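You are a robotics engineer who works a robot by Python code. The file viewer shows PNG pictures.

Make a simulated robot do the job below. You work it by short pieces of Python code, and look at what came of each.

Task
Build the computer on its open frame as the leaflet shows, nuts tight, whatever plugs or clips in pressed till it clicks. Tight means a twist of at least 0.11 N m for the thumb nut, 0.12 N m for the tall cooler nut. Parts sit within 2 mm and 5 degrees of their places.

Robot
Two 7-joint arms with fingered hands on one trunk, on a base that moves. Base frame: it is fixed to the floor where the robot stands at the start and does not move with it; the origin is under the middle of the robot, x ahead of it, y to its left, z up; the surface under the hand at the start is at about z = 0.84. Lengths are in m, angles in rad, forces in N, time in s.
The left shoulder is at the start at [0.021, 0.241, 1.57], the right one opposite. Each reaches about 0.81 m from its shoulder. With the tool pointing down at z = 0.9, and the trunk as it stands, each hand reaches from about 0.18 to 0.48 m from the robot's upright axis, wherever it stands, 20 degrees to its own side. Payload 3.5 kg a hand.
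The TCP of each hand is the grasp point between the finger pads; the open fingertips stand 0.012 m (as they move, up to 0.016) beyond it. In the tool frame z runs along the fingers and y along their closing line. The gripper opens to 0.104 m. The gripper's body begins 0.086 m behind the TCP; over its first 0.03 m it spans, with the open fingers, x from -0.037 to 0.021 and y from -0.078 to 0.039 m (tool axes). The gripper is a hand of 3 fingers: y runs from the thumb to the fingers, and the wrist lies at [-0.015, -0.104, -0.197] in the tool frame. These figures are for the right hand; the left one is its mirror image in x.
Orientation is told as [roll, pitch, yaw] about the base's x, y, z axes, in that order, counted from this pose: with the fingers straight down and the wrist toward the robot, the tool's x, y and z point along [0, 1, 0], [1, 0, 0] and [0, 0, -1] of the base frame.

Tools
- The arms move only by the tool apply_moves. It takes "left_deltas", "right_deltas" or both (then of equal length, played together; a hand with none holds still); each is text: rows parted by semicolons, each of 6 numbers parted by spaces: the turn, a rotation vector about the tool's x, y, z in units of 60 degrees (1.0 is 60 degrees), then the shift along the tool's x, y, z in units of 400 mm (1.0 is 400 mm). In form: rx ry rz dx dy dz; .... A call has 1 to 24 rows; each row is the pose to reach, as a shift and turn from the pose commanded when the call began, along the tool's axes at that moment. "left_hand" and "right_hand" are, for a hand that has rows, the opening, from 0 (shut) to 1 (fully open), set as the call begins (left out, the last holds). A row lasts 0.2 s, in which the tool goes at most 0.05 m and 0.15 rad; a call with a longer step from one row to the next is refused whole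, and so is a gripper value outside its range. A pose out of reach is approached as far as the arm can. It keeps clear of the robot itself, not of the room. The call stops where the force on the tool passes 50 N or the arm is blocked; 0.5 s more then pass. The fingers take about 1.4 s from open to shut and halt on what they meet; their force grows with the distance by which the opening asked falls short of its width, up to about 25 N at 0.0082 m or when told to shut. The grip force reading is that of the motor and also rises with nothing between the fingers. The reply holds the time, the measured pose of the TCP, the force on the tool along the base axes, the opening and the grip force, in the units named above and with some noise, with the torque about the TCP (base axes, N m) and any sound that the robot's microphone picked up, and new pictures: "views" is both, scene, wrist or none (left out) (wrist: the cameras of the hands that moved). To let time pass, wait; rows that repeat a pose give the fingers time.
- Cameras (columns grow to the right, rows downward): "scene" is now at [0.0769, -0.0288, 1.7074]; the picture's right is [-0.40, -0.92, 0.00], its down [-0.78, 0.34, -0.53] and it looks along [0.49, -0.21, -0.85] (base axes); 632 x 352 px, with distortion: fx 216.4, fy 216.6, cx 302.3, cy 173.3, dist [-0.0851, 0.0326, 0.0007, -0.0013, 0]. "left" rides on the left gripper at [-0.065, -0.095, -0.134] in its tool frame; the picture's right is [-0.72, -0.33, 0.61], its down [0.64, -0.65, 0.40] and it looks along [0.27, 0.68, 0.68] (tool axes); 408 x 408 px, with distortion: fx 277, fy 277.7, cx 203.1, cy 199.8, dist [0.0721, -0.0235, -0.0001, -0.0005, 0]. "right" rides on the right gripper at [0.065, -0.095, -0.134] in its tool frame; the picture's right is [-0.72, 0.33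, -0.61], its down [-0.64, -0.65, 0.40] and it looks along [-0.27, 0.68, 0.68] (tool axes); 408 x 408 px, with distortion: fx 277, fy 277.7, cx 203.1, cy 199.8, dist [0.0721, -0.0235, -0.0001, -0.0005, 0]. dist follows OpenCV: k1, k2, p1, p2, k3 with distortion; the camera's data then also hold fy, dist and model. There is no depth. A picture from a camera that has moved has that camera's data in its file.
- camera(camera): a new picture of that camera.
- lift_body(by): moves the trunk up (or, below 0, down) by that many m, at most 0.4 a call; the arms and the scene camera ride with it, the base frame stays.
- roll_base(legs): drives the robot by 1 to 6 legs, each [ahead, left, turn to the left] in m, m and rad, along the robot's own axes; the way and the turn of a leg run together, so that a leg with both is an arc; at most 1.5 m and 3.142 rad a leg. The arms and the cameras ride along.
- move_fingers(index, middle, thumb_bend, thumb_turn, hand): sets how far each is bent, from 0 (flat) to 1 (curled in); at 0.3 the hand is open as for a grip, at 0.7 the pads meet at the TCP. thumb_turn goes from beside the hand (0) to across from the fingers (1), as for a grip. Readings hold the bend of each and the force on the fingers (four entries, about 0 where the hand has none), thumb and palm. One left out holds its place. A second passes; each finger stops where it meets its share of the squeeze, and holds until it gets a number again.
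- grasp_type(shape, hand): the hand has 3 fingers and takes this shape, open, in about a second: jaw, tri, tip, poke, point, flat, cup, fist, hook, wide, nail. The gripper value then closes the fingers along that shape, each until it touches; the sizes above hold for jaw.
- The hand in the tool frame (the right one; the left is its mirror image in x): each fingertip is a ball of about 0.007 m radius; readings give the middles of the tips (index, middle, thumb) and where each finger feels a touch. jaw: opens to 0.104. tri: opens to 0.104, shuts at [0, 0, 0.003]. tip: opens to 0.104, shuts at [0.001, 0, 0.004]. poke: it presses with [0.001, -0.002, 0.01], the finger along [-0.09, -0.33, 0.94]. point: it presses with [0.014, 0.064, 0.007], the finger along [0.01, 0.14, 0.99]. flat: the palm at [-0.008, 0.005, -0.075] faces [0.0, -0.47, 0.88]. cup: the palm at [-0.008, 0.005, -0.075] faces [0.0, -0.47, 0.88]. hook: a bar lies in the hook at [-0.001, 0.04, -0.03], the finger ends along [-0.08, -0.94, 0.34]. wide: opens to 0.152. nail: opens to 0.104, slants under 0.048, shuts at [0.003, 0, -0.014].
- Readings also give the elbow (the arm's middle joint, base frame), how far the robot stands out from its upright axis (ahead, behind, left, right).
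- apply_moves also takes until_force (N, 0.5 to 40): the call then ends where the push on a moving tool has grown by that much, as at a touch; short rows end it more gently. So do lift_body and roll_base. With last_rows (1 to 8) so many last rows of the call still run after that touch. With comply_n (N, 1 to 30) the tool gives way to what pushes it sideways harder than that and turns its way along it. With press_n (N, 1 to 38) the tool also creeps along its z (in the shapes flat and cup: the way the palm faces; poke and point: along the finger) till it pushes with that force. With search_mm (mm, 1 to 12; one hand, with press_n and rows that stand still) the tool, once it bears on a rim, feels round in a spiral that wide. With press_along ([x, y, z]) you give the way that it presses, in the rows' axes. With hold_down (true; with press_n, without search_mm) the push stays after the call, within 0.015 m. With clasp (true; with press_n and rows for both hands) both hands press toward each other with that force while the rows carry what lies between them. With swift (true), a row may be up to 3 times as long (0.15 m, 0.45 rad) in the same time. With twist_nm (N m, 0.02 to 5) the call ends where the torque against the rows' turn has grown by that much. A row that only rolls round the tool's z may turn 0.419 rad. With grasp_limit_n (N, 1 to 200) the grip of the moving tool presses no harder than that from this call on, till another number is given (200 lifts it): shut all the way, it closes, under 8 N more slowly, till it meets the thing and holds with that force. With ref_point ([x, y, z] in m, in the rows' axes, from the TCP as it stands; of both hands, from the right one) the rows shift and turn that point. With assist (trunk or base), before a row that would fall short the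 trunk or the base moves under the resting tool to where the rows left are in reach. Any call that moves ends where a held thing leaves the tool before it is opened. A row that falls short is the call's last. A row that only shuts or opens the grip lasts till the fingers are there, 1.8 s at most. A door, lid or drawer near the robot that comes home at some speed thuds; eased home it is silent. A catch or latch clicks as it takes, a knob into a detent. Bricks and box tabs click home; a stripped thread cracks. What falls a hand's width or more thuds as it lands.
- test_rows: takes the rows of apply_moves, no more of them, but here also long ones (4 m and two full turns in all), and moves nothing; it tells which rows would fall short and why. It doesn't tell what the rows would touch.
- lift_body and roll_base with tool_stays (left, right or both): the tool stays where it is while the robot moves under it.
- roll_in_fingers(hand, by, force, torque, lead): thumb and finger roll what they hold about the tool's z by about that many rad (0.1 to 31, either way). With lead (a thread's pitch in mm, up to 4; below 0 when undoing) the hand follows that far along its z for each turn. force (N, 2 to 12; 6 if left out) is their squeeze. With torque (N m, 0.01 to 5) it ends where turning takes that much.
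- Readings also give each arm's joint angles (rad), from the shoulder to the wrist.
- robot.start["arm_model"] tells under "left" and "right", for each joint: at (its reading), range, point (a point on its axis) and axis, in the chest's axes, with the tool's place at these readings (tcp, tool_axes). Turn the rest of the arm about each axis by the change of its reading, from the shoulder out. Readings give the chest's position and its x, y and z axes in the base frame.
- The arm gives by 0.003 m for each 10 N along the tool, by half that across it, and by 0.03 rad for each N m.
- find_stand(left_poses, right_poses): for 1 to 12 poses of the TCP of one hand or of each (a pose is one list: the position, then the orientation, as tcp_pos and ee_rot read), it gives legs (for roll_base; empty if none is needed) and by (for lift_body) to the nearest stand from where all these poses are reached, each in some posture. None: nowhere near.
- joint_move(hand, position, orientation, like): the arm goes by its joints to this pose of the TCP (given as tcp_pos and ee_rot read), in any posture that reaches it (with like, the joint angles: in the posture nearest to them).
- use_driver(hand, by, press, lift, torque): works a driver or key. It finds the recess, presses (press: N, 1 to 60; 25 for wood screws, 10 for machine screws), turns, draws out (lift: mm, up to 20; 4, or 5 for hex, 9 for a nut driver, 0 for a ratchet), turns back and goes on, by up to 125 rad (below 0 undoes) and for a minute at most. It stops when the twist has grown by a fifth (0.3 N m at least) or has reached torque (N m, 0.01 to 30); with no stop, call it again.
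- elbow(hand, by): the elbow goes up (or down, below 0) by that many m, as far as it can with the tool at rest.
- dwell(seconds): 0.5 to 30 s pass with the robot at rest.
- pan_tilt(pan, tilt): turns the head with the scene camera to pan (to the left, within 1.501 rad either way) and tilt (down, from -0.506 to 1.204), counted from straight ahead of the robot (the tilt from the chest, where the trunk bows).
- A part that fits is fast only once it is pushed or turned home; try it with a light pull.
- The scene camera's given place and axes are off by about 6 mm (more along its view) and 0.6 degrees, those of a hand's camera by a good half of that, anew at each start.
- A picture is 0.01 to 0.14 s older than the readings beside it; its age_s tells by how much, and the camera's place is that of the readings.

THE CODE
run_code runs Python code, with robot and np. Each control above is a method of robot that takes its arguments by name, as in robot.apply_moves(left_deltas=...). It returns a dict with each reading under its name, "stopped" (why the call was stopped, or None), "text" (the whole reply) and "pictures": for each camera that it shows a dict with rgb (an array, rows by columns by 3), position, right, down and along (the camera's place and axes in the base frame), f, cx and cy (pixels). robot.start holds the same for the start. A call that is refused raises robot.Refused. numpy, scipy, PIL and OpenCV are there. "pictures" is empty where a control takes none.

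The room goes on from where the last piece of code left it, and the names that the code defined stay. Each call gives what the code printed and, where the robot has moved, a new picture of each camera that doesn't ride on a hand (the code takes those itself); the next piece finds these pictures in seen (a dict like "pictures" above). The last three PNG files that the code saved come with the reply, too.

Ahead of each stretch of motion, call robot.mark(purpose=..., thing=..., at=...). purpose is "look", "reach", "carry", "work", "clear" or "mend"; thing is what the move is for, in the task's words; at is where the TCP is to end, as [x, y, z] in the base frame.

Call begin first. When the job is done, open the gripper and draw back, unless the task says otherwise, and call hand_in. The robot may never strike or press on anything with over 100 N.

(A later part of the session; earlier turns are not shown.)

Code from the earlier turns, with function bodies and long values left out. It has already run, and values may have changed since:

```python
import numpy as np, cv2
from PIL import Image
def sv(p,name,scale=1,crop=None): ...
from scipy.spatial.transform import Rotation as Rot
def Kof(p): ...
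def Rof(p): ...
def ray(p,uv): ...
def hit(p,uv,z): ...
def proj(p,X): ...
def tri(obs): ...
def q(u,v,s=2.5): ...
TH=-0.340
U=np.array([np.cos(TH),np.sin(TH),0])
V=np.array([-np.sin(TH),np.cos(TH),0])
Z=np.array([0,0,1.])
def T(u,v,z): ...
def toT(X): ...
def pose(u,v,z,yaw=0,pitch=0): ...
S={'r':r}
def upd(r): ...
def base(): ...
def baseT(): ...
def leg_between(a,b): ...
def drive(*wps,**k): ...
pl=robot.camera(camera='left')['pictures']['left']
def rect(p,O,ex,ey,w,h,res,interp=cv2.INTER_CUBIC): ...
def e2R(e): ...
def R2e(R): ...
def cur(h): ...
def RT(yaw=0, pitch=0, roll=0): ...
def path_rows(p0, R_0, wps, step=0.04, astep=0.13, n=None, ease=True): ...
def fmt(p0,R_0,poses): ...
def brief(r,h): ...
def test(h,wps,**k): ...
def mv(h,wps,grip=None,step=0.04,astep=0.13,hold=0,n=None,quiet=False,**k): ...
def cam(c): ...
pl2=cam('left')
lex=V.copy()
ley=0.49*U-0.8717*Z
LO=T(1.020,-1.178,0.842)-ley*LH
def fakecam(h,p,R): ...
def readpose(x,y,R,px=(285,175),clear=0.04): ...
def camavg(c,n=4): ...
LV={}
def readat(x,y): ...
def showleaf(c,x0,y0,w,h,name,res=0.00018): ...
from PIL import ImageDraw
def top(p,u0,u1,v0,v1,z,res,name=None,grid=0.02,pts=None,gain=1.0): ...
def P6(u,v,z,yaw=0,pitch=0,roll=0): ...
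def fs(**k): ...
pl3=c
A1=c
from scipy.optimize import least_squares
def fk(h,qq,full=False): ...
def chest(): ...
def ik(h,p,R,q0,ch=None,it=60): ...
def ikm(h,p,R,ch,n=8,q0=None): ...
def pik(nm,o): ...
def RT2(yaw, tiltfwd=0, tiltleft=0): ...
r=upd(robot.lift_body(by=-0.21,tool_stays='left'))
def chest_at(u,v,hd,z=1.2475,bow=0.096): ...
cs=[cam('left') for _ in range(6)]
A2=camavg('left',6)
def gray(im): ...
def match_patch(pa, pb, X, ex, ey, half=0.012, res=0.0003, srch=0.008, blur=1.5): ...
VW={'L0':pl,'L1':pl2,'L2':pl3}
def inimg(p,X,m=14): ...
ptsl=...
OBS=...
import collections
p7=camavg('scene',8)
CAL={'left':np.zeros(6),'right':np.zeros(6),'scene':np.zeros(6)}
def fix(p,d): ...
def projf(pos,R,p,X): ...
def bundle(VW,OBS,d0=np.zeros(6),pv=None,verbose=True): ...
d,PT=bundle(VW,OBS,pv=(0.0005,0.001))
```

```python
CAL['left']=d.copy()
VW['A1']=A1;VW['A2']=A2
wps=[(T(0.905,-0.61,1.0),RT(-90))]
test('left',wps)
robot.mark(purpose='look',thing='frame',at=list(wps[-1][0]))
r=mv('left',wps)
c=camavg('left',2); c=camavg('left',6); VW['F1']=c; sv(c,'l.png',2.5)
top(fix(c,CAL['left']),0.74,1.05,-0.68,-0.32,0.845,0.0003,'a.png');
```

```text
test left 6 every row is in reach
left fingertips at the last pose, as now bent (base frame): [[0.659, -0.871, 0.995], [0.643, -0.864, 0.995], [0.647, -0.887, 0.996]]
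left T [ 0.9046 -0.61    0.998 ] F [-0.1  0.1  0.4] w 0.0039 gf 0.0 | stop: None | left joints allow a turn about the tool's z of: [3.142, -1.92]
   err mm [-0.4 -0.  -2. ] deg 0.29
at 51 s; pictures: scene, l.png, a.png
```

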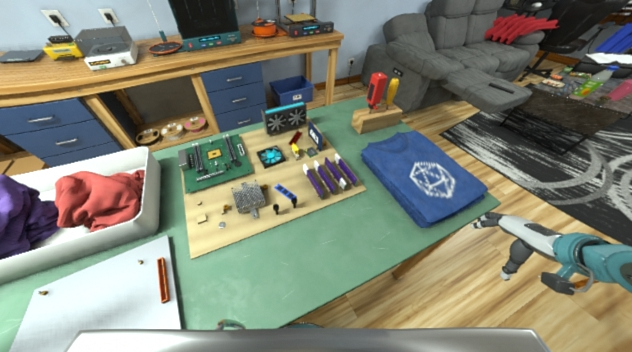

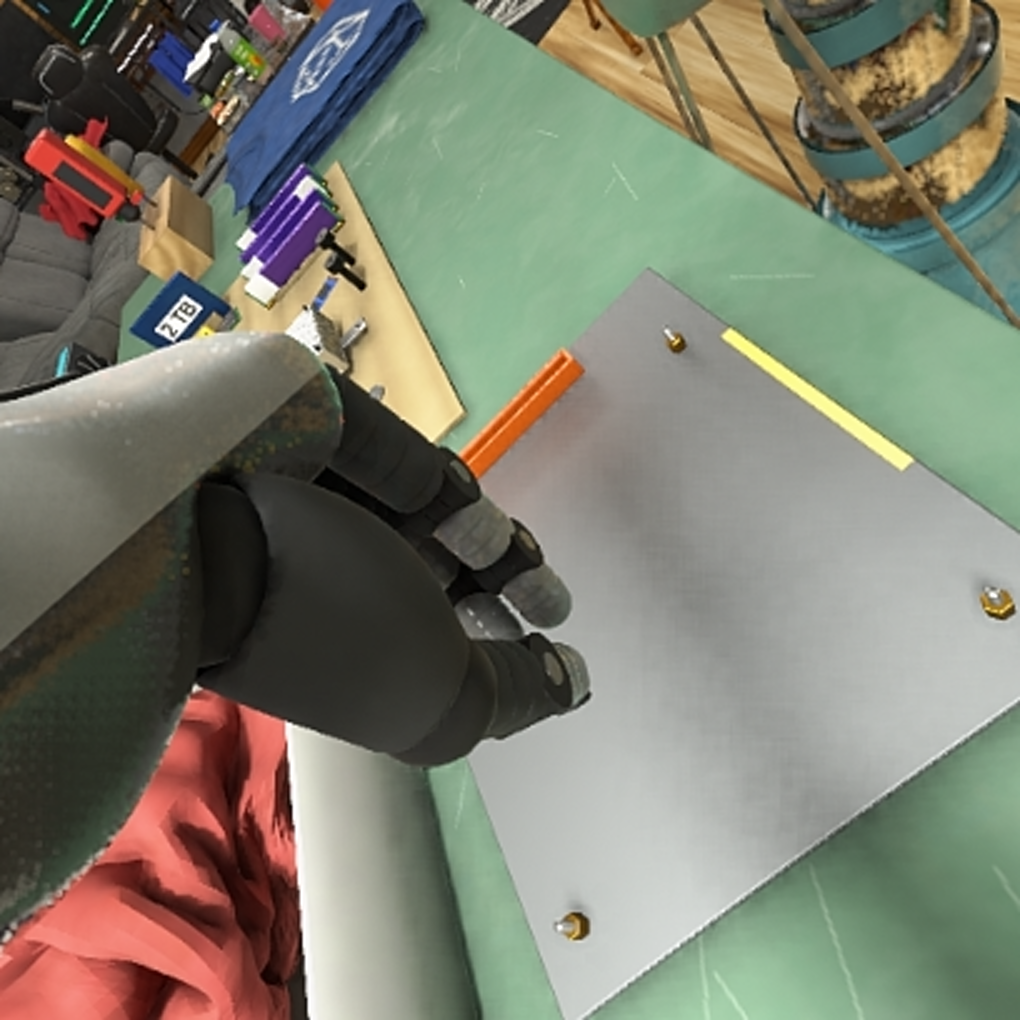

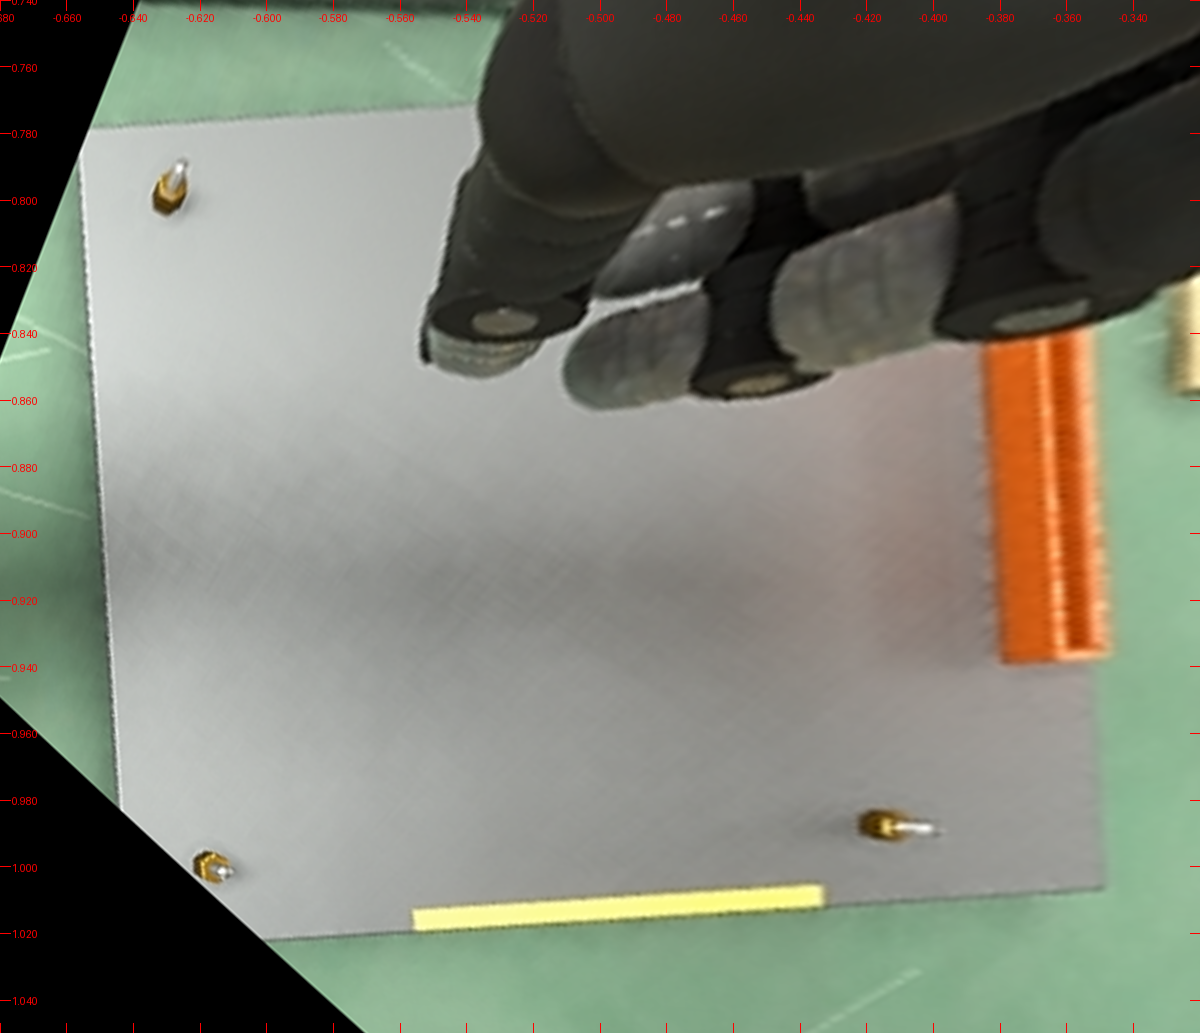

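```python
def FX(k): return fix(VW[k],CAL['right' if k.startswith('r') else 'scene' if k.startswith('s') else 'left'])
def crop(p,uv,half=14,s=8,marks=None,label='',gain=1.0,lines=None):
    M=np.array([[1/s,0,uv[0]-half+0.5/s],[0,1/s,uv[1]-half+0.5/s]])
    im=cv2.warpAffine(p['rgb'],M,(int(2*half*s),int(2*half*s)),flags=cv2.INTER_CUBIC|cv2.WARP_INVERSE_MAP)
    if gain!=1: im=np.clip(255*(im/255.)**(1/gain),0,255).astype(np.uint8)
    I=Image.fromarray(im); d=ImageDraw.Draw(I)
    f=lambda m:((m[0]-uv[0]+half)*s-.5,(m[1]-uv[1]+half)*s-.5)
    for m in (marks if marks is not None else []):
        x,y=f(m); d.ellipse([x-1.5,y-1.5,x+1.5,y+1.5],fill=(255,0,255))
    for L in (lines or []): d.line([f(m) for m in L],fill=(255,0,255),width=1)
    d.text((2,2),label,fill=(255,0,0)); return I
def montage(ims,cols,name):
    w,h=ims[0].size; M=Image.new('RGB',(w*cols,h*((len(ims)+cols-1)//cols)))
    for i,I in enumerate(ims): M.paste(I,((i%cols)*w,(i//cols)*h))
    M.save(name)
def circle(C,r,n=24,ex=U,ey=V): a=np.linspace(0,2*np.pi,n+1); return C+r*(np.cos(a)[:,None]*ex+np.sin(a)[:,None]*ey)
for nm,obs in dict(BLc=[('L0',q(617,118,2)),('L1',q(551,245,2))],FLc=[('L1',q(728,371,2)),('L2',q(290,262,2))],BRc=[('A2',q(516,627,2)),('L2',q(229,213,2))],FRc=[('A2',q(768,345,2)),('F1',q(648,266)),('L2',q(327,110,2))],
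   BL=[('L1',q(573,224,2)),('F1',q(557,926))],FL=[('L1',q(728,322,2)),('F1',q(992,593))],BR=[('L1',q(768,58,2)),('A2',q(634,652,2))],FR=[('F1',q(665,328)),('L2',q(308,132,2))]).items():
    X,e=tri([(FX(k),uv) for k,uv in obs]); print(nm,toT(X),e); PT[nm]=X
ims=[]
for nm in ('BL','FL','BR','FR'):
    for k in ('L0','L1','L2','A2','F1'):
        p=FX(k); X=PT[nm]
        if inimg(p,X,0): ims.append(crop(p,proj(p,X),12,10,[proj(p,X),proj(p,X-0.009*Z),proj(p,X-0.015*Z)],nm+' '+k))
montage(ims,5,'a.png')
```

```text
BLc [ 0.7967 -0.6596  0.8553] [array([-0., -0.]), array([0., 0.])]
FLc [ 0.9623 -0.6489  0.8295] [array([-28.6, -15. ]), array([15.7, -7.6])]
BRc [ 0.7548 -0.3691  0.8397] [array([-1.6,  4.4]), array([ 1.1, -1.2])]
FRc [ 1.0084 -0.3495  0.8441] [array([-0.7, -1.6]), array([1.1, 0.1]), array([-0.4,  0.6])]
BL [ 0.7984 -0.6302  0.8585] [array([ 0.2, -0.5]), array([0.7, 0.9])]
FL [ 0.9998 -0.617   0.8592] [array([-0.2,  0.3]), array([-0.5, -0.4])]
BR [ 0.8178 -0.4315  0.8645] [array([-0.5,  0.3]), array([-0.3, -0.8])]
FR [ 0.9875 -0.4257  0.8693] [array([ 0. , -0.3]), array([-0. ,  0.1])]
at 51 s; pictures: a.png
```

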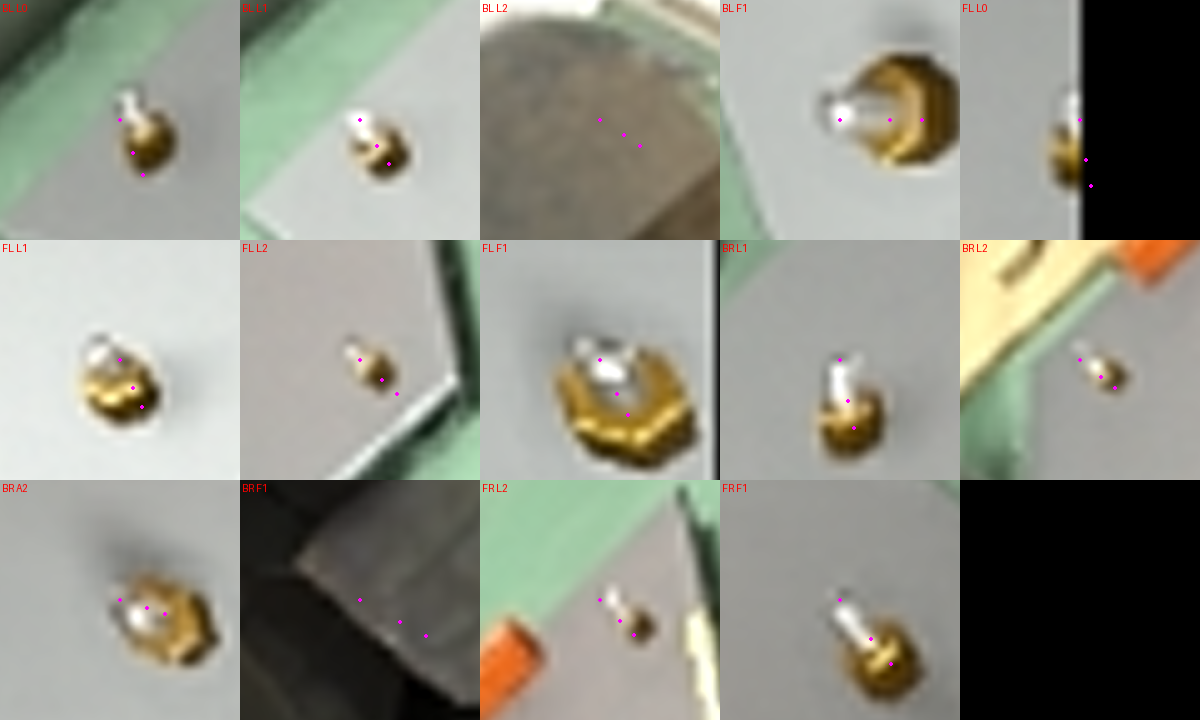

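```python
def patch(p,uv,half,s):
    M=np.array([[1/s,0,uv[0]-half+0.5/s],[0,1/s,uv[1]-half+0.5/s]])
    return cv2.warpAffine(p['rgb'],M,(int(2*half*s),int(2*half*s)),flags=cv2.INTER_CUBIC|cv2.WARP_INVERSE_MAP).astype(float)
def blob(p,uv,fn,half=12,s=8,hull=True):
    im=patch(p,uv,half,s); m=fn(im).astype(np.uint8)
    n,lab,st,ce=cv2.connectedComponentsWithStats(m)
    if n<2: return None,0
    sc=[st[i,4]/(1+(np.linalg.norm(ce[i]-half*s)/(4*s))**2) for i in range(1,n)]; i=1+int(np.argmax(sc))
    m=(lab==i).astype(np.uint8)
    if hull:
        h=cv2.convexHull(cv2.findNonZero(m)); m=cv2.fillConvexPoly(np.zeros_like(m),h,1)
    ys,xs=np.nonzero(m); return np.array([(xs.mean()+.5)/s-half+uv[0],(ys.mean()+.5)/s-half+uv[1]]),len(xs)/s/s
def brass(im):
    bg=np.median(im.reshape(-1,3),0); return im[...,2]<0.62*bg[2]
SO={}
for nm,ks in dict(BL=('L0','L1','F1'),FL=('L1','L2','F1'),BR=('L1','L2','A2'),FR=('L2','F1')).items():
    obs=[]
    for k in ks:
        p=FX(k); uv,a=blob(p,proj(p,PT[nm]-0.012*Z),brass,9); obs.append((p,uv)); OBS.append((k,'so'+nm,uv))
        print('  ',k,toT(hit(p,uv,0.848))[:2],'dia',(2*np.sqrt(a/np.pi)*np.linalg.norm(p['position']-PT[nm])/277*1000).round(1))
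    X,e=tri(obs); print(nm,toT(X),e); SO[nm]=X
```

```text
L0 [ 0.7987 -0.6266] dia 14.1
   L1 [ 0.8013 -0.6299] dia 9.9
   F1 [ 0.8  -0.63] dia 13.3
BL [ 0.8026 -0.6298  0.8507] [array([-0.5,  0.8]), array([-0.1, -0.6]), array([ 0.4, -1.5])]
   L1 [ 0.9978 -0.6176] dia 13.2
   L2 [ 1.0154 -0.6365] dia 37.0
   F1 [ 0.9997 -0.6179] dia 12.9
FL [ 1.0005 -0.6156  0.8397] [array([3.7, 2.6]), array([-2.2,  0.6]), array([0.1, 0.4])]
   L1 [ 0.8163 -0.4302] dia 15.8
   L2 [ 0.8151 -0.4206] dia 10.2
   A2 [ 0.8175 -0.4318] dia 12.3
BR [ 0.8198 -0.4324  0.8522] [array([-0. , -0.4]), array([-0.2,  0.4]), array([ 0.6, -1.3])]
   L2 [ 0.9855 -0.4099] dia 10.1
   F1 [ 0.9874 -0.4184] dia 10.8
FR [ 0.9881 -0.4205  0.8514] [array([-0. ,  0.4]), array([ 0.1, -1. ])]
at 51 s; pictures: none, as the robot has not moved
```

```python
OBS=[o for o in OBS if not o[1].startswith('so')]
def brass(im):
    bg=np.median(im.reshape(-1,3),0); return ((im[...,0]-im[...,2])/(im[...,0]+im[...,2]+1)>0.17)&(im[...,0]>im[...,1])
for nm,ks in dict(BL=('L0','L1','F1'),FL=('L1','L2','F1'),BR=('L1','L2','A2'),FR=('L2','F1')).items():
    obs=[]
    for k in ks:
        p=FX(k); uv,a=blob(p,proj(p,PT[nm]-0.012*Z),brass,9); obs.append((p,uv)); OBS.append((k,'so'+nm,uv))
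        print('  ',k,toT(hit(p,uv,0.849))[:2],'dia',(2*np.sqrt(a/np.pi)*np.linalg.norm(p['position']-PT[nm])/277*1000).round(1))
    X,e=tri(obs); print(nm,toT(X),e); SO[nm]=X
d,PT2=bundle(VW,OBS,pv=(0.0004,0.0006))
for n in SO: print(n,toT(PT2['so'+n]))
```

```text
L0 [ 0.7992 -0.6271] dia 13.3
   L1 [ 0.8021 -0.6301] dia 8.5
   F1 [ 0.8005 -0.6303] dia 12.6
BL [ 0.8028 -0.63    0.8513] [array([-0.5,  0.8]), array([-0.2, -0.6]), array([ 0.3, -1.5])]
   L1 [ 0.9982 -0.6181] dia 12.0
   L2 [ 0.9978 -0.6098] dia 9.4
   F1 [ 0.9996 -0.618 ] dia 12.9
FL [ 1.0004 -0.6187  0.8529] [array([ 0.1, -0.2]), array([-0.2,  0.5]), array([ 0.8, -1.4])]
   L1 [ 0.8161 -0.4306] dia 15.9
   L2 [ 0.8154 -0.4215] dia 9.5
   A2 [ 0.8176 -0.4322] dia 11.5
BR [ 0.8199 -0.4328  0.8531] [array([ 0.1, -0.3]), array([-0.2,  0.4]), array([ 0.6, -1.2])]
   L2 [ 0.9859 -0.4113] dia 9.2
   F1 [ 0.9872 -0.4188] dia 10.7
FR [ 0.988  -0.4203  0.8518] [array([-0. ,  0.4]), array([ 0.1, -1. ])]
d mm [0.07 1.15 1.72] mrad [ 0.97 -1.28  1.04] sd [0.75 1.02 0.68 0.95 0.95 1.19]
  A2 1 med 0.07 mean [0.05 0.05] [ 0.1  0.1 -0.1 -0.1  0.1  0. ]
  F1 3 med 0.07 mean [ 0.01 -0.06] [ 0.  -0.4  0.   0.3  0.  -0.1]
  L0 41 med 0.09 mean [-0.    0.01] [-0.1  0.2  0.2 -0.4  0.  -0.5]
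  L1 29 med 0.08 mean [-0.   -0.01] [ 0.  -0.3 -0.4  0.3 -0.  -0.1]
  L2 13 med 0.13 mean [-0.02  0.02] [-0.3 -0.   0.  -0.4 -0.3  0.2]
  R0 30 med 0.05 mean [0. 0.] [ 0.6  0.1  0.6 -0.1  0.2 -0.1]
  R1 14 med 0.07 mean [0.01 0.01] [ 0.5  0.5 -0.  -0.2  0.2 -0.1]
  R2 11 med 0.03 mean [0.   0.02] [-0.1  0.9  0.2 -0.2 -0.   0.1]
  R3 19 med 0.05 mean [ 0.   -0.01] [-0.1 -0.3 -0.4  0.3 -0.1  0.2]
  R4 28 med 0.05 mean [-0.   -0.01] [-0.7 -0.6 -0.1  0.6 -0.2  0.4]
BL [ 0.8047 -0.6308  0.8547]
FL [ 0.9999 -0.6185  0.8548]
BR [ 0.8195 -0.4332  0.855 ]
FR [ 0.9876 -0.4223  0.8543]
at 51 s; pictures: none, as the robot has not moved
```

```python
CAL['left']=d.copy()
wps=[(T(0.80,-0.45,1.04),RT(-65)),(T(0.70,-0.32,1.02),RT(-35))]
test('left',wps)
robot.mark(purpose='reach',thing='mainboard',at=list(wps[-1][0]))
r=mv('left',wps,grip=0.55)
c=camavg('left',2); c=camavg('left',6); VW['M1']=c; sv(c,'l.png',2.5)
top(FX('M1'),0.40,0.88,-0.36,0.28,0.848,0.0005,'a.png');
```

```text
test left 10 every row is in reach
left fingertips at the last pose, as now bent (base frame): [[0.551, -0.525, 1.018], [0.537, -0.534, 1.018], [0.558, -0.544, 1.019]]
left T [ 0.698  -0.3203  1.0231] F [-0.6  0.7  0.1] w 0.0555 gf 0.1 | stop: None | left joints allow a turn about the tool's z of: [6.283, -2.618]
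   err mm [-2.  -0.3  3.1] deg 0.51
at 56 s; pictures: scene, l.png, a.png
```

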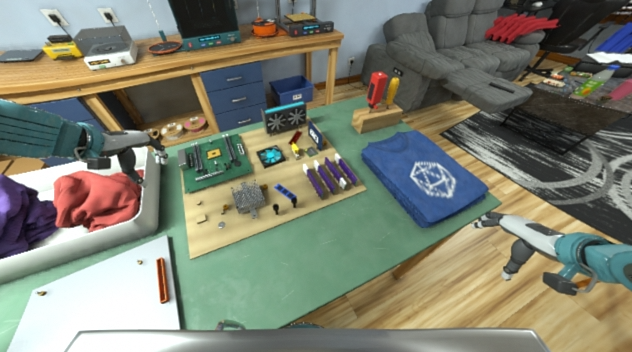

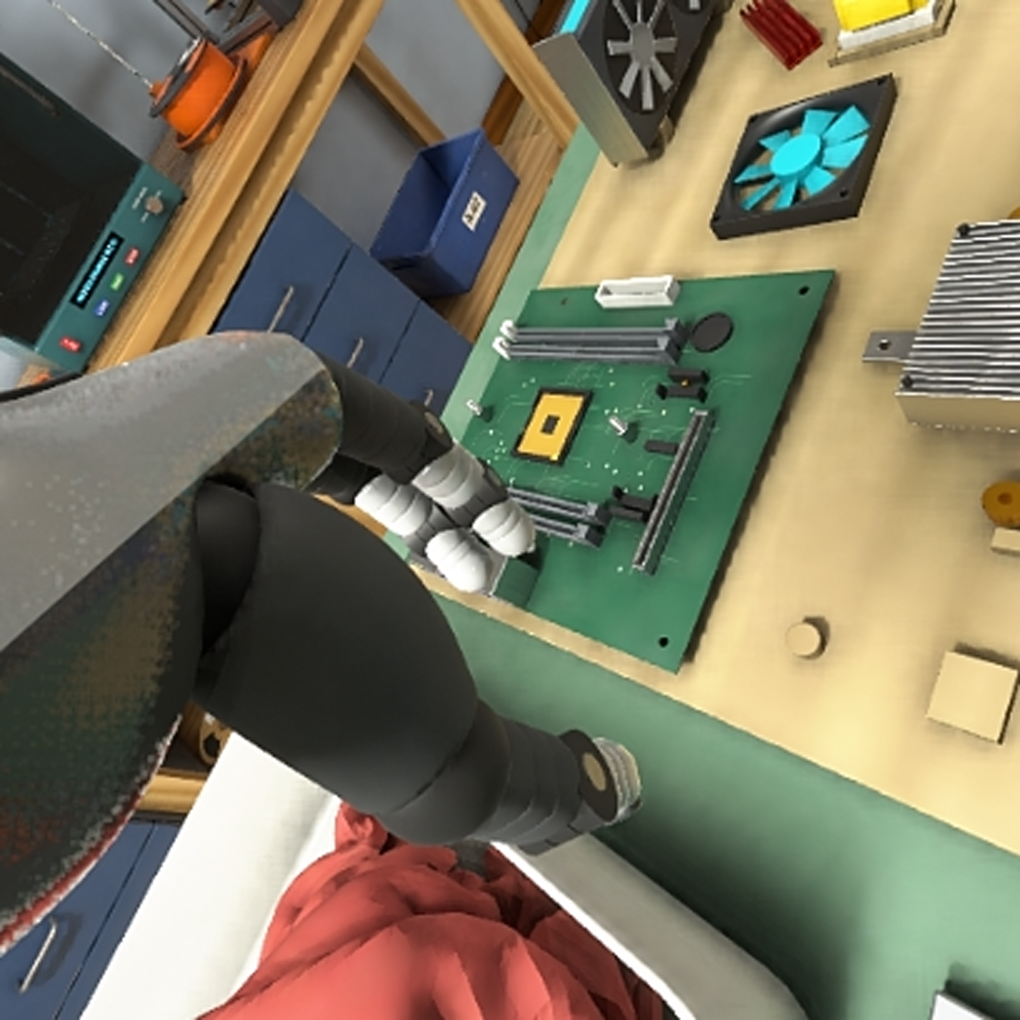

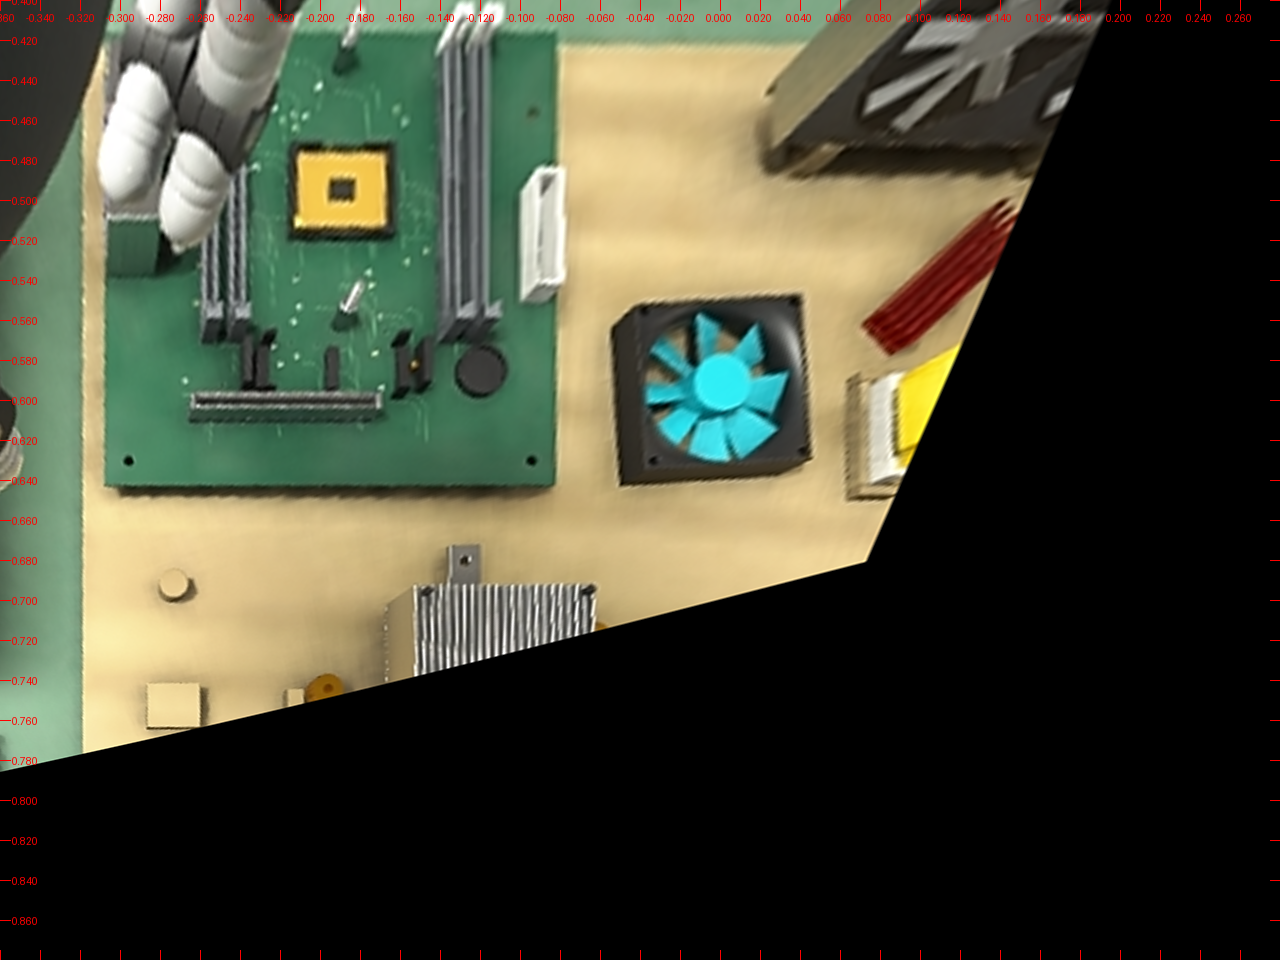

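```python
print(S['r']['left_joint angles'],toT(S['r']['left_elbow']))
def tr(nm,*obs,add=False):
    X,e=tri([(FX(k),uv) for k,uv in obs]); print(nm,toT(X),[x.tolist() for x in e]); PT[nm]=X
    if add:
        for k,uv in obs: OBS.append((k,nm,np.array(uv)))
    return X
tr('holeFL',('A2',q(345,661,2)),('M1',q(663,641)))
tr('cornerFL',('A2',q(361,663,2)),('M1',q(679,673)))
tr('cpu',('A2',q(217,659,2)),('M1',q(551,424)))
tr('ioFRbot',('A2',q(277,752,2)),('M1',q(527,607)))
tr('ioFLtop',('A2',q(247,748,2)),('M1',q(492,596)))
tr('matc',('A2',q(566,486,2)),('F1',q(466,413)))
for z in (0.92,0.94,0.96,0.98):
    print(z,'A2 rim',toT(hit(FX('A2'),[q(315,806,2),q(400,720,2),q(445,701,2),q(480,740,2),q(510,810,2)],z))[:,:2].round(3).tolist())
    print('   M1 rim',toT(hit(FX('M1'),[q(505,850),q(600,935),q(680,1015)],z))[:,:2].round(3).tolist(),'F1',toT(hit(FX('F1'),[q(290,730),q(303,1010)],z))[:,:2].round(3).tolist())
sv(VW['A2'],'a.png',6,(60,270,290,408))
```

```text
[-0.367, 2.429, -0.147, 2.11, 0.637, -0.138, 1.667] [ 0.9105 -0.5104  1.4344]
holeFL [ 0.6341 -0.2963  0.8566] [[0.6, -0.5], [-1.0, -0.2]]
cornerFL [ 0.6468 -0.3074  0.8557] [[0.8, -0.7], [-1.3, -0.3]]
cpu [ 0.5021 -0.192   0.8563] [[0.9, -0.4], [-1.0, -0.3]]
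ioFRbot [ 0.5411 -0.3055  0.8521] [[1.2, -0.8], [-1.4, -0.4]]
ioFLtop [ 0.5519 -0.3091  0.8922] [[0.9, -0.5], [-1.0, -0.3]]
matc [ 0.8549 -0.3186  0.84  ] [[0.1, -0.3], [-0.1, 0.2]]
0.92 A2 rim [[0.621, -0.39], [0.698, -0.39], [0.729, -0.401], [0.737, -0.428], [0.734, -0.458]]
   M1 rim [[0.642, -0.397], [0.69, -0.399], [0.721, -0.402]] F1 [[0.731, -0.511], [0.722, -0.621]]
0.94 A2 rim [[0.639, -0.399], [0.711, -0.4], [0.74, -0.41], [0.747, -0.434], [0.744, -0.463]]
   M1 rim [[0.656, -0.39], [0.7, -0.392], [0.729, -0.395]] F1 [[0.754, -0.53], [0.745, -0.629]]
0.96 A2 rim [[0.658, -0.408], [0.724, -0.409], [0.751, -0.418], [0.757, -0.441], [0.754, -0.468]]
   M1 rim [[0.671, -0.384], [0.71, -0.386], [0.737, -0.388]] F1 [[0.777, -0.548], [0.769, -0.637]]
0.98 A2 rim [[0.676, -0.417], [0.737, -0.418], [0.761, -0.427], [0.768, -0.448], [0.765, -0.472]]
   M1 rim [[0.685, -0.377], [0.721, -0.379], [0.744, -0.381]] F1 [[0.799, -0.567], [0.792, -0.646]]
at 56 s; pictures: a.png
```

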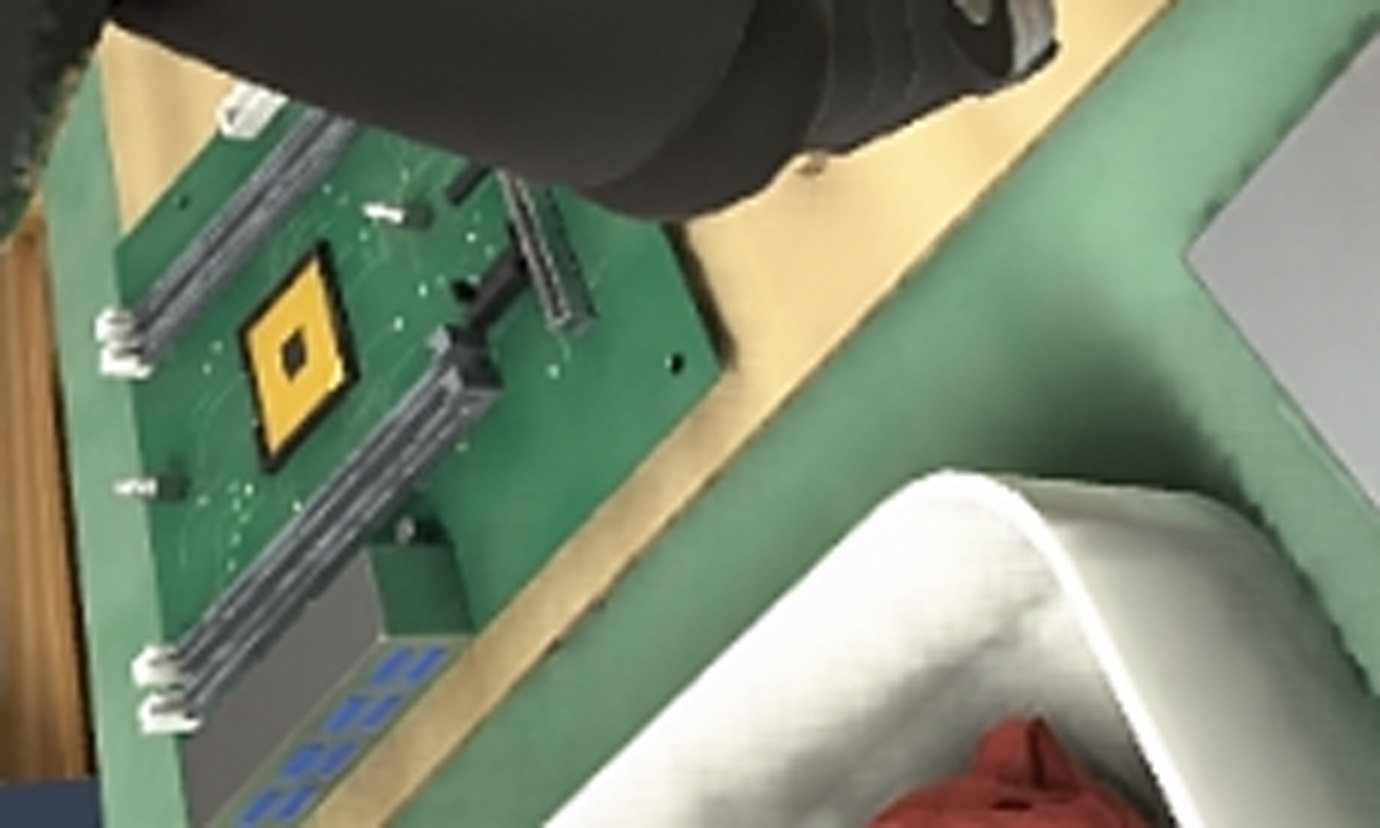

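```python
b=baseT()
for hd in (-25,-32,-40):
    ch=chest_at(b[0],b[1],hd)
    pik((hd,'io'),ikm('left',T(0.526,-0.295,0.876),RT(-90),ch,q0=S['r']['left_joint angles']))
    pik((hd,'iohi'),ikm('left',T(0.526,-0.295,0.97),RT(-90),ch,q0=S['r']['left_joint angles']))
    pik((hd,'fr'),ikm('left',T(0.89,-0.625,0.88),RT(-87),ch,q0=S['r']['left_joint angles']))
test('left',[(T(0.56,-0.295,0.96),RT(-90)),(T(0.526,-0.295,0.93),RT(-90)),(T(0.526,-0.295,0.876),RT(-90))])
```

```text
(-25, 'io') err 0.043 marg 0.30 j3 [ 1.31  0.61 -1.35  0.33 -0.99  1.26  1.51] elb [ 0.82 -0.41  1.16]
(-25, 'iohi') err 0.021 marg 0.30 j3 [ 1.43  0.61 -1.04  0.33  1.78 -1.45 -1.51] elb [ 0.81 -0.41  1.2 ]
(-25, 'fr') err 0.000 marg 0.65 j1 [ 0.4   1.91 -1.57  1.56  0.03  0.91  0.56] elb [ 1.   -0.65  1.32]
(-32, 'io') err 0.020 marg 0.30 j3 [ 1.25  0.76 -1.26  0.33 -1.01  1.28  1.48] elb [ 0.8  -0.4   1.16]
(-32, 'iohi') err 0.000 marg 0.36 j3 [ 1.44  0.81 -1.29  0.39 -1.08  1.41  1.61] elb [ 0.79 -0.41  1.2 ]
(-32, 'fr') err 0.000 marg 0.64 j1 [-0.14  1.92 -1.53  1.53  0.6   1.07  0.09] elb [ 0.91 -0.59  1.32]
(-40, 'io') err 0.000 marg 0.32 j3 [ 1.16  0.94 -1.22  0.35 -0.94  1.29  1.44] elb [ 0.78 -0.39  1.16]
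(-40, 'iohi') err 0.000 marg 0.72 j3 [ 1.46  1.18 -1.56  0.75 -0.84  1.26  1.67] elb [ 0.78 -0.44  1.22]
(-40, 'fr') err 0.000 marg 0.73 j5 [-0.26  1.82 -1.74  1.46  0.88  1.28 -0.12] elb [ 0.86 -0.55  1.29]
test left 10 left hand would fall short: row 7, 8, 9, 10 (row 7: joint 1, 2 at its end (1 is at the shoulder); short by 0.005 m and 0.035 rad; the last pose is in reach with the trunk moved by -0.2 m; with assist the robot looks for a place from which the rows are in reach)
left fingertips at the last pose, as now bent (base frame): [[0.415, -0.423, 0.871], [0.399, -0.417, 0.871], [0.385, -0.488, 0.872]]
at 56 s; pictures: scene
```

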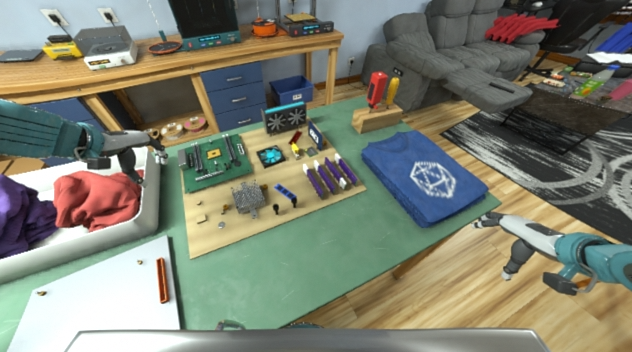

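```python
def turn_to(hd,u=None,v=None,**k):
    b=baseT(); return drive((b[0] if u is None else u,b[1] if v is None else v,np.pi+np.radians(hd)),**k)
def shot(k,h='left',n=6,show=True):
    cam(h); cam(h); c=camavg(h,n); VW[k]=c
    if show: sv(c,'l.png',2.5)
    return FX(k)
robot.mark(purpose='reach',thing='mainboard',at=list(T(0.526,-0.295,0.93)))
r=turn_to(-47)
c=shot('M2'); top(c,0.42,0.88,-0.2,0.28,0.845,0.0004,'a.png'); print(toT(cur('left')[0]))
test('left',[(T(0.56,-0.28,0.98),RT(-90)),(T(0.526,-0.295,0.93),RT(-90)),(T(0.526,-0.295,0.876),RT(-90))])
```

```text
legs [[0.0, 0.0, -0.389]] stopped None baseT [ 1.2573 -0.1815  2.322 ]
[ 0.6862 -0.0928  1.0208]
test left 9 every row is in reach
left fingertips at the last pose, as now bent (base frame): [[0.415, -0.423, 0.873], [0.399, -0.418, 0.873], [0.385, -0.489, 0.874]]
at 58 s; pictures: scene, l.png, a.png
```

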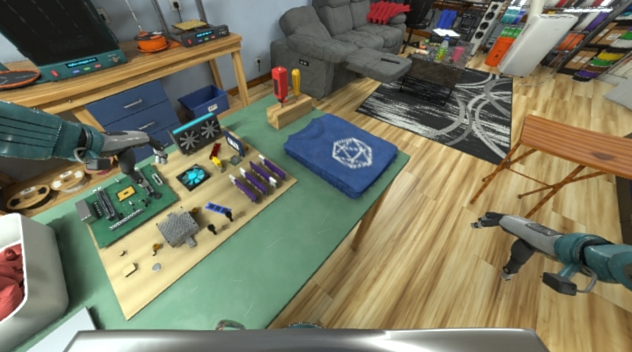

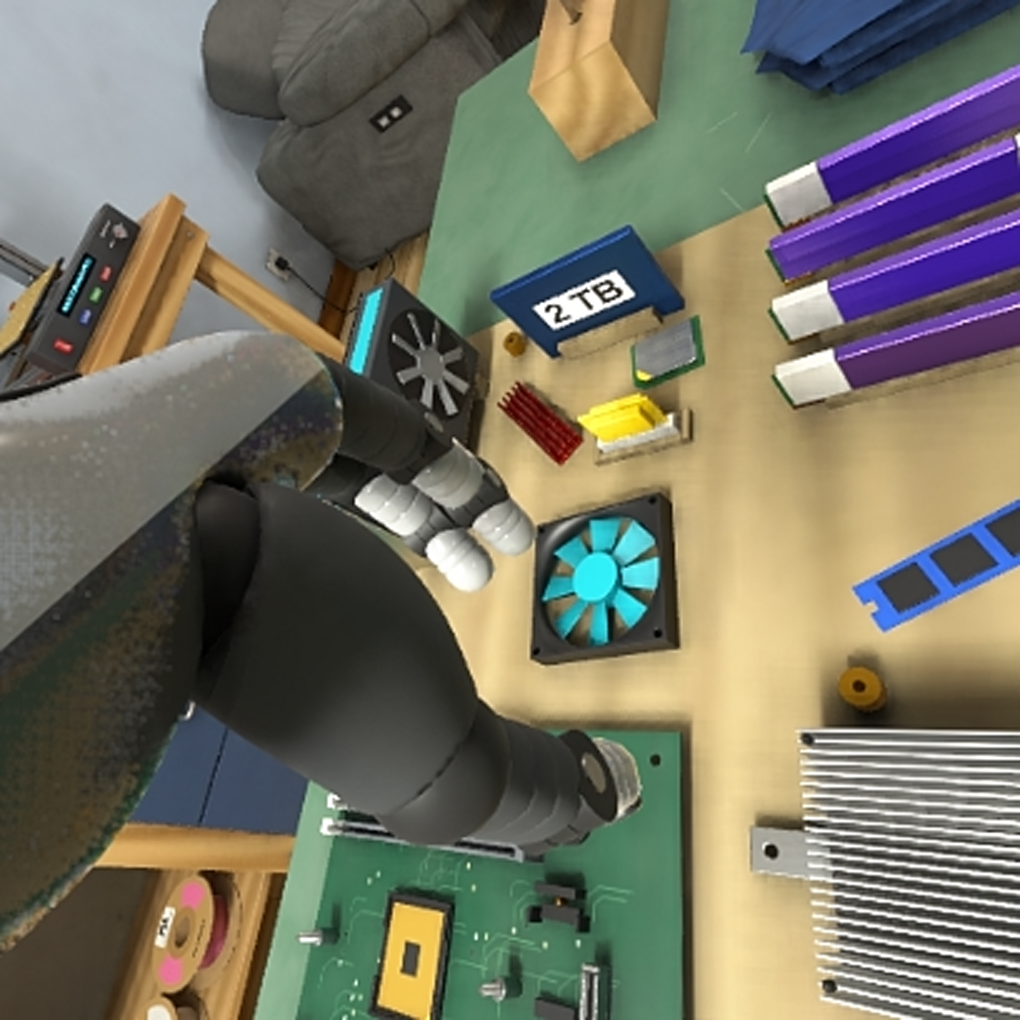

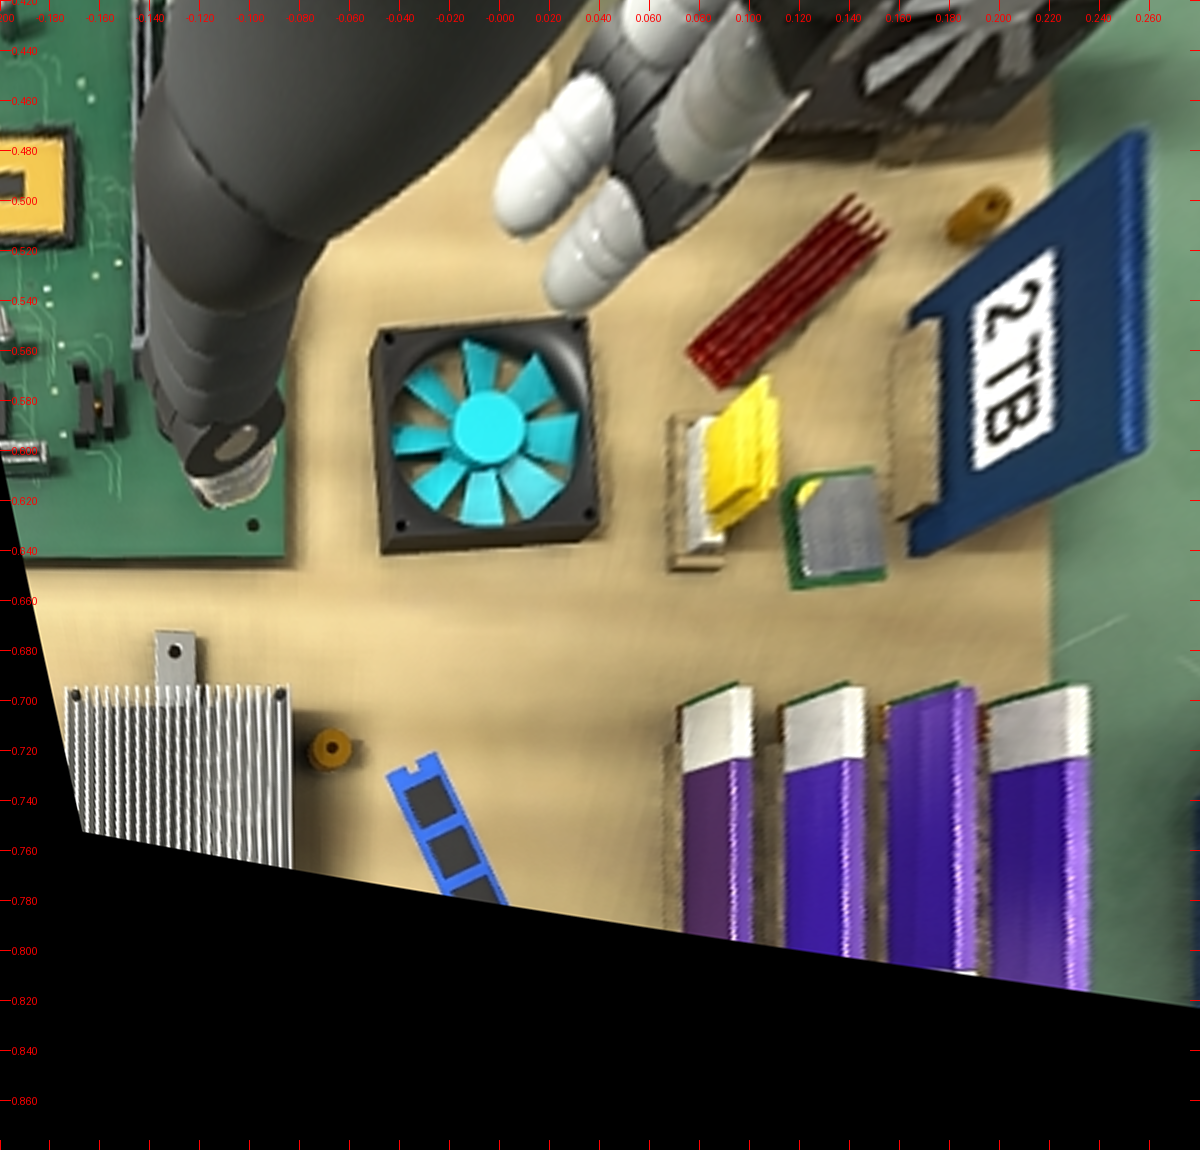

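```python
def mv2(wl,wr,grip=None,step=0.04,astep=0.13,**k):
    pl_,Rl=cur('left');pr_,Rr_=cur('right')
    n=max(len(path_rows(pl_,Rl,wl,step,astep)),len(path_rows(pr_,Rr_,wr,step,astep)))
    a=dict(left_deltas=fmt(pl_,Rl,path_rows(pl_,Rl,wl,n=n)),right_deltas=fmt(pr_,Rr_,path_rows(pr_,Rr_,wr,n=n)))
    if grip is not None: a['left_hand']=grip
    r=upd(robot.apply_moves(**a,**k)); brief(r,'left'); print('right',toT(cur('right')[0])); return r
pr_,Rr_=cur('right'); f=chest()[1][:,0]*[1,1,0]
wr=[(pr_+0.15*Z+0.04*f,Rr_@Rot.from_rotvec([-0.35,0,0]).as_matrix())]
print(toT(wr[0][1][:,2])); test('right',wr)
robot.mark(purpose='reach',thing='mainboard',at=list(T(0.526,-0.295,0.93)))
r=mv2([(T(0.56,-0.27,0.98),RT(-88)),(T(0.526,-0.295,0.93),RT(-90))],wr,grip=0.46)
print(r['left_joint angles'])
c=shot('B1'); top(c,0.41,0.67,-0.33,-0.06,0.856,0.00022,'a.png');
```

```text
[-0.2323  0.2496 -0.9401]
test right 4 every row is in reach
right fingertips at the last pose, as now bent (base frame): [[1.358, -0.056, 1.088], [1.373, -0.048, 1.087], [1.408, -0.155, 1.049]]
left T [ 0.5263 -0.2929  0.9297] F [ 0.1  1.4 -0.4] w 0.0473 gf 0.1 | stop: None | left joints allow a turn about the tool's z of: [0.0, -3.142] / right joints allow a turn about the tool's z of: [0.0, -3.84]
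right [1.3435 0.3626 1.0706]
[-1.11, 2.04, 0.026, 0.829, 0.314, 1.091, 1.18]
at 60 s; pictures: scene, l.png, a.png
```

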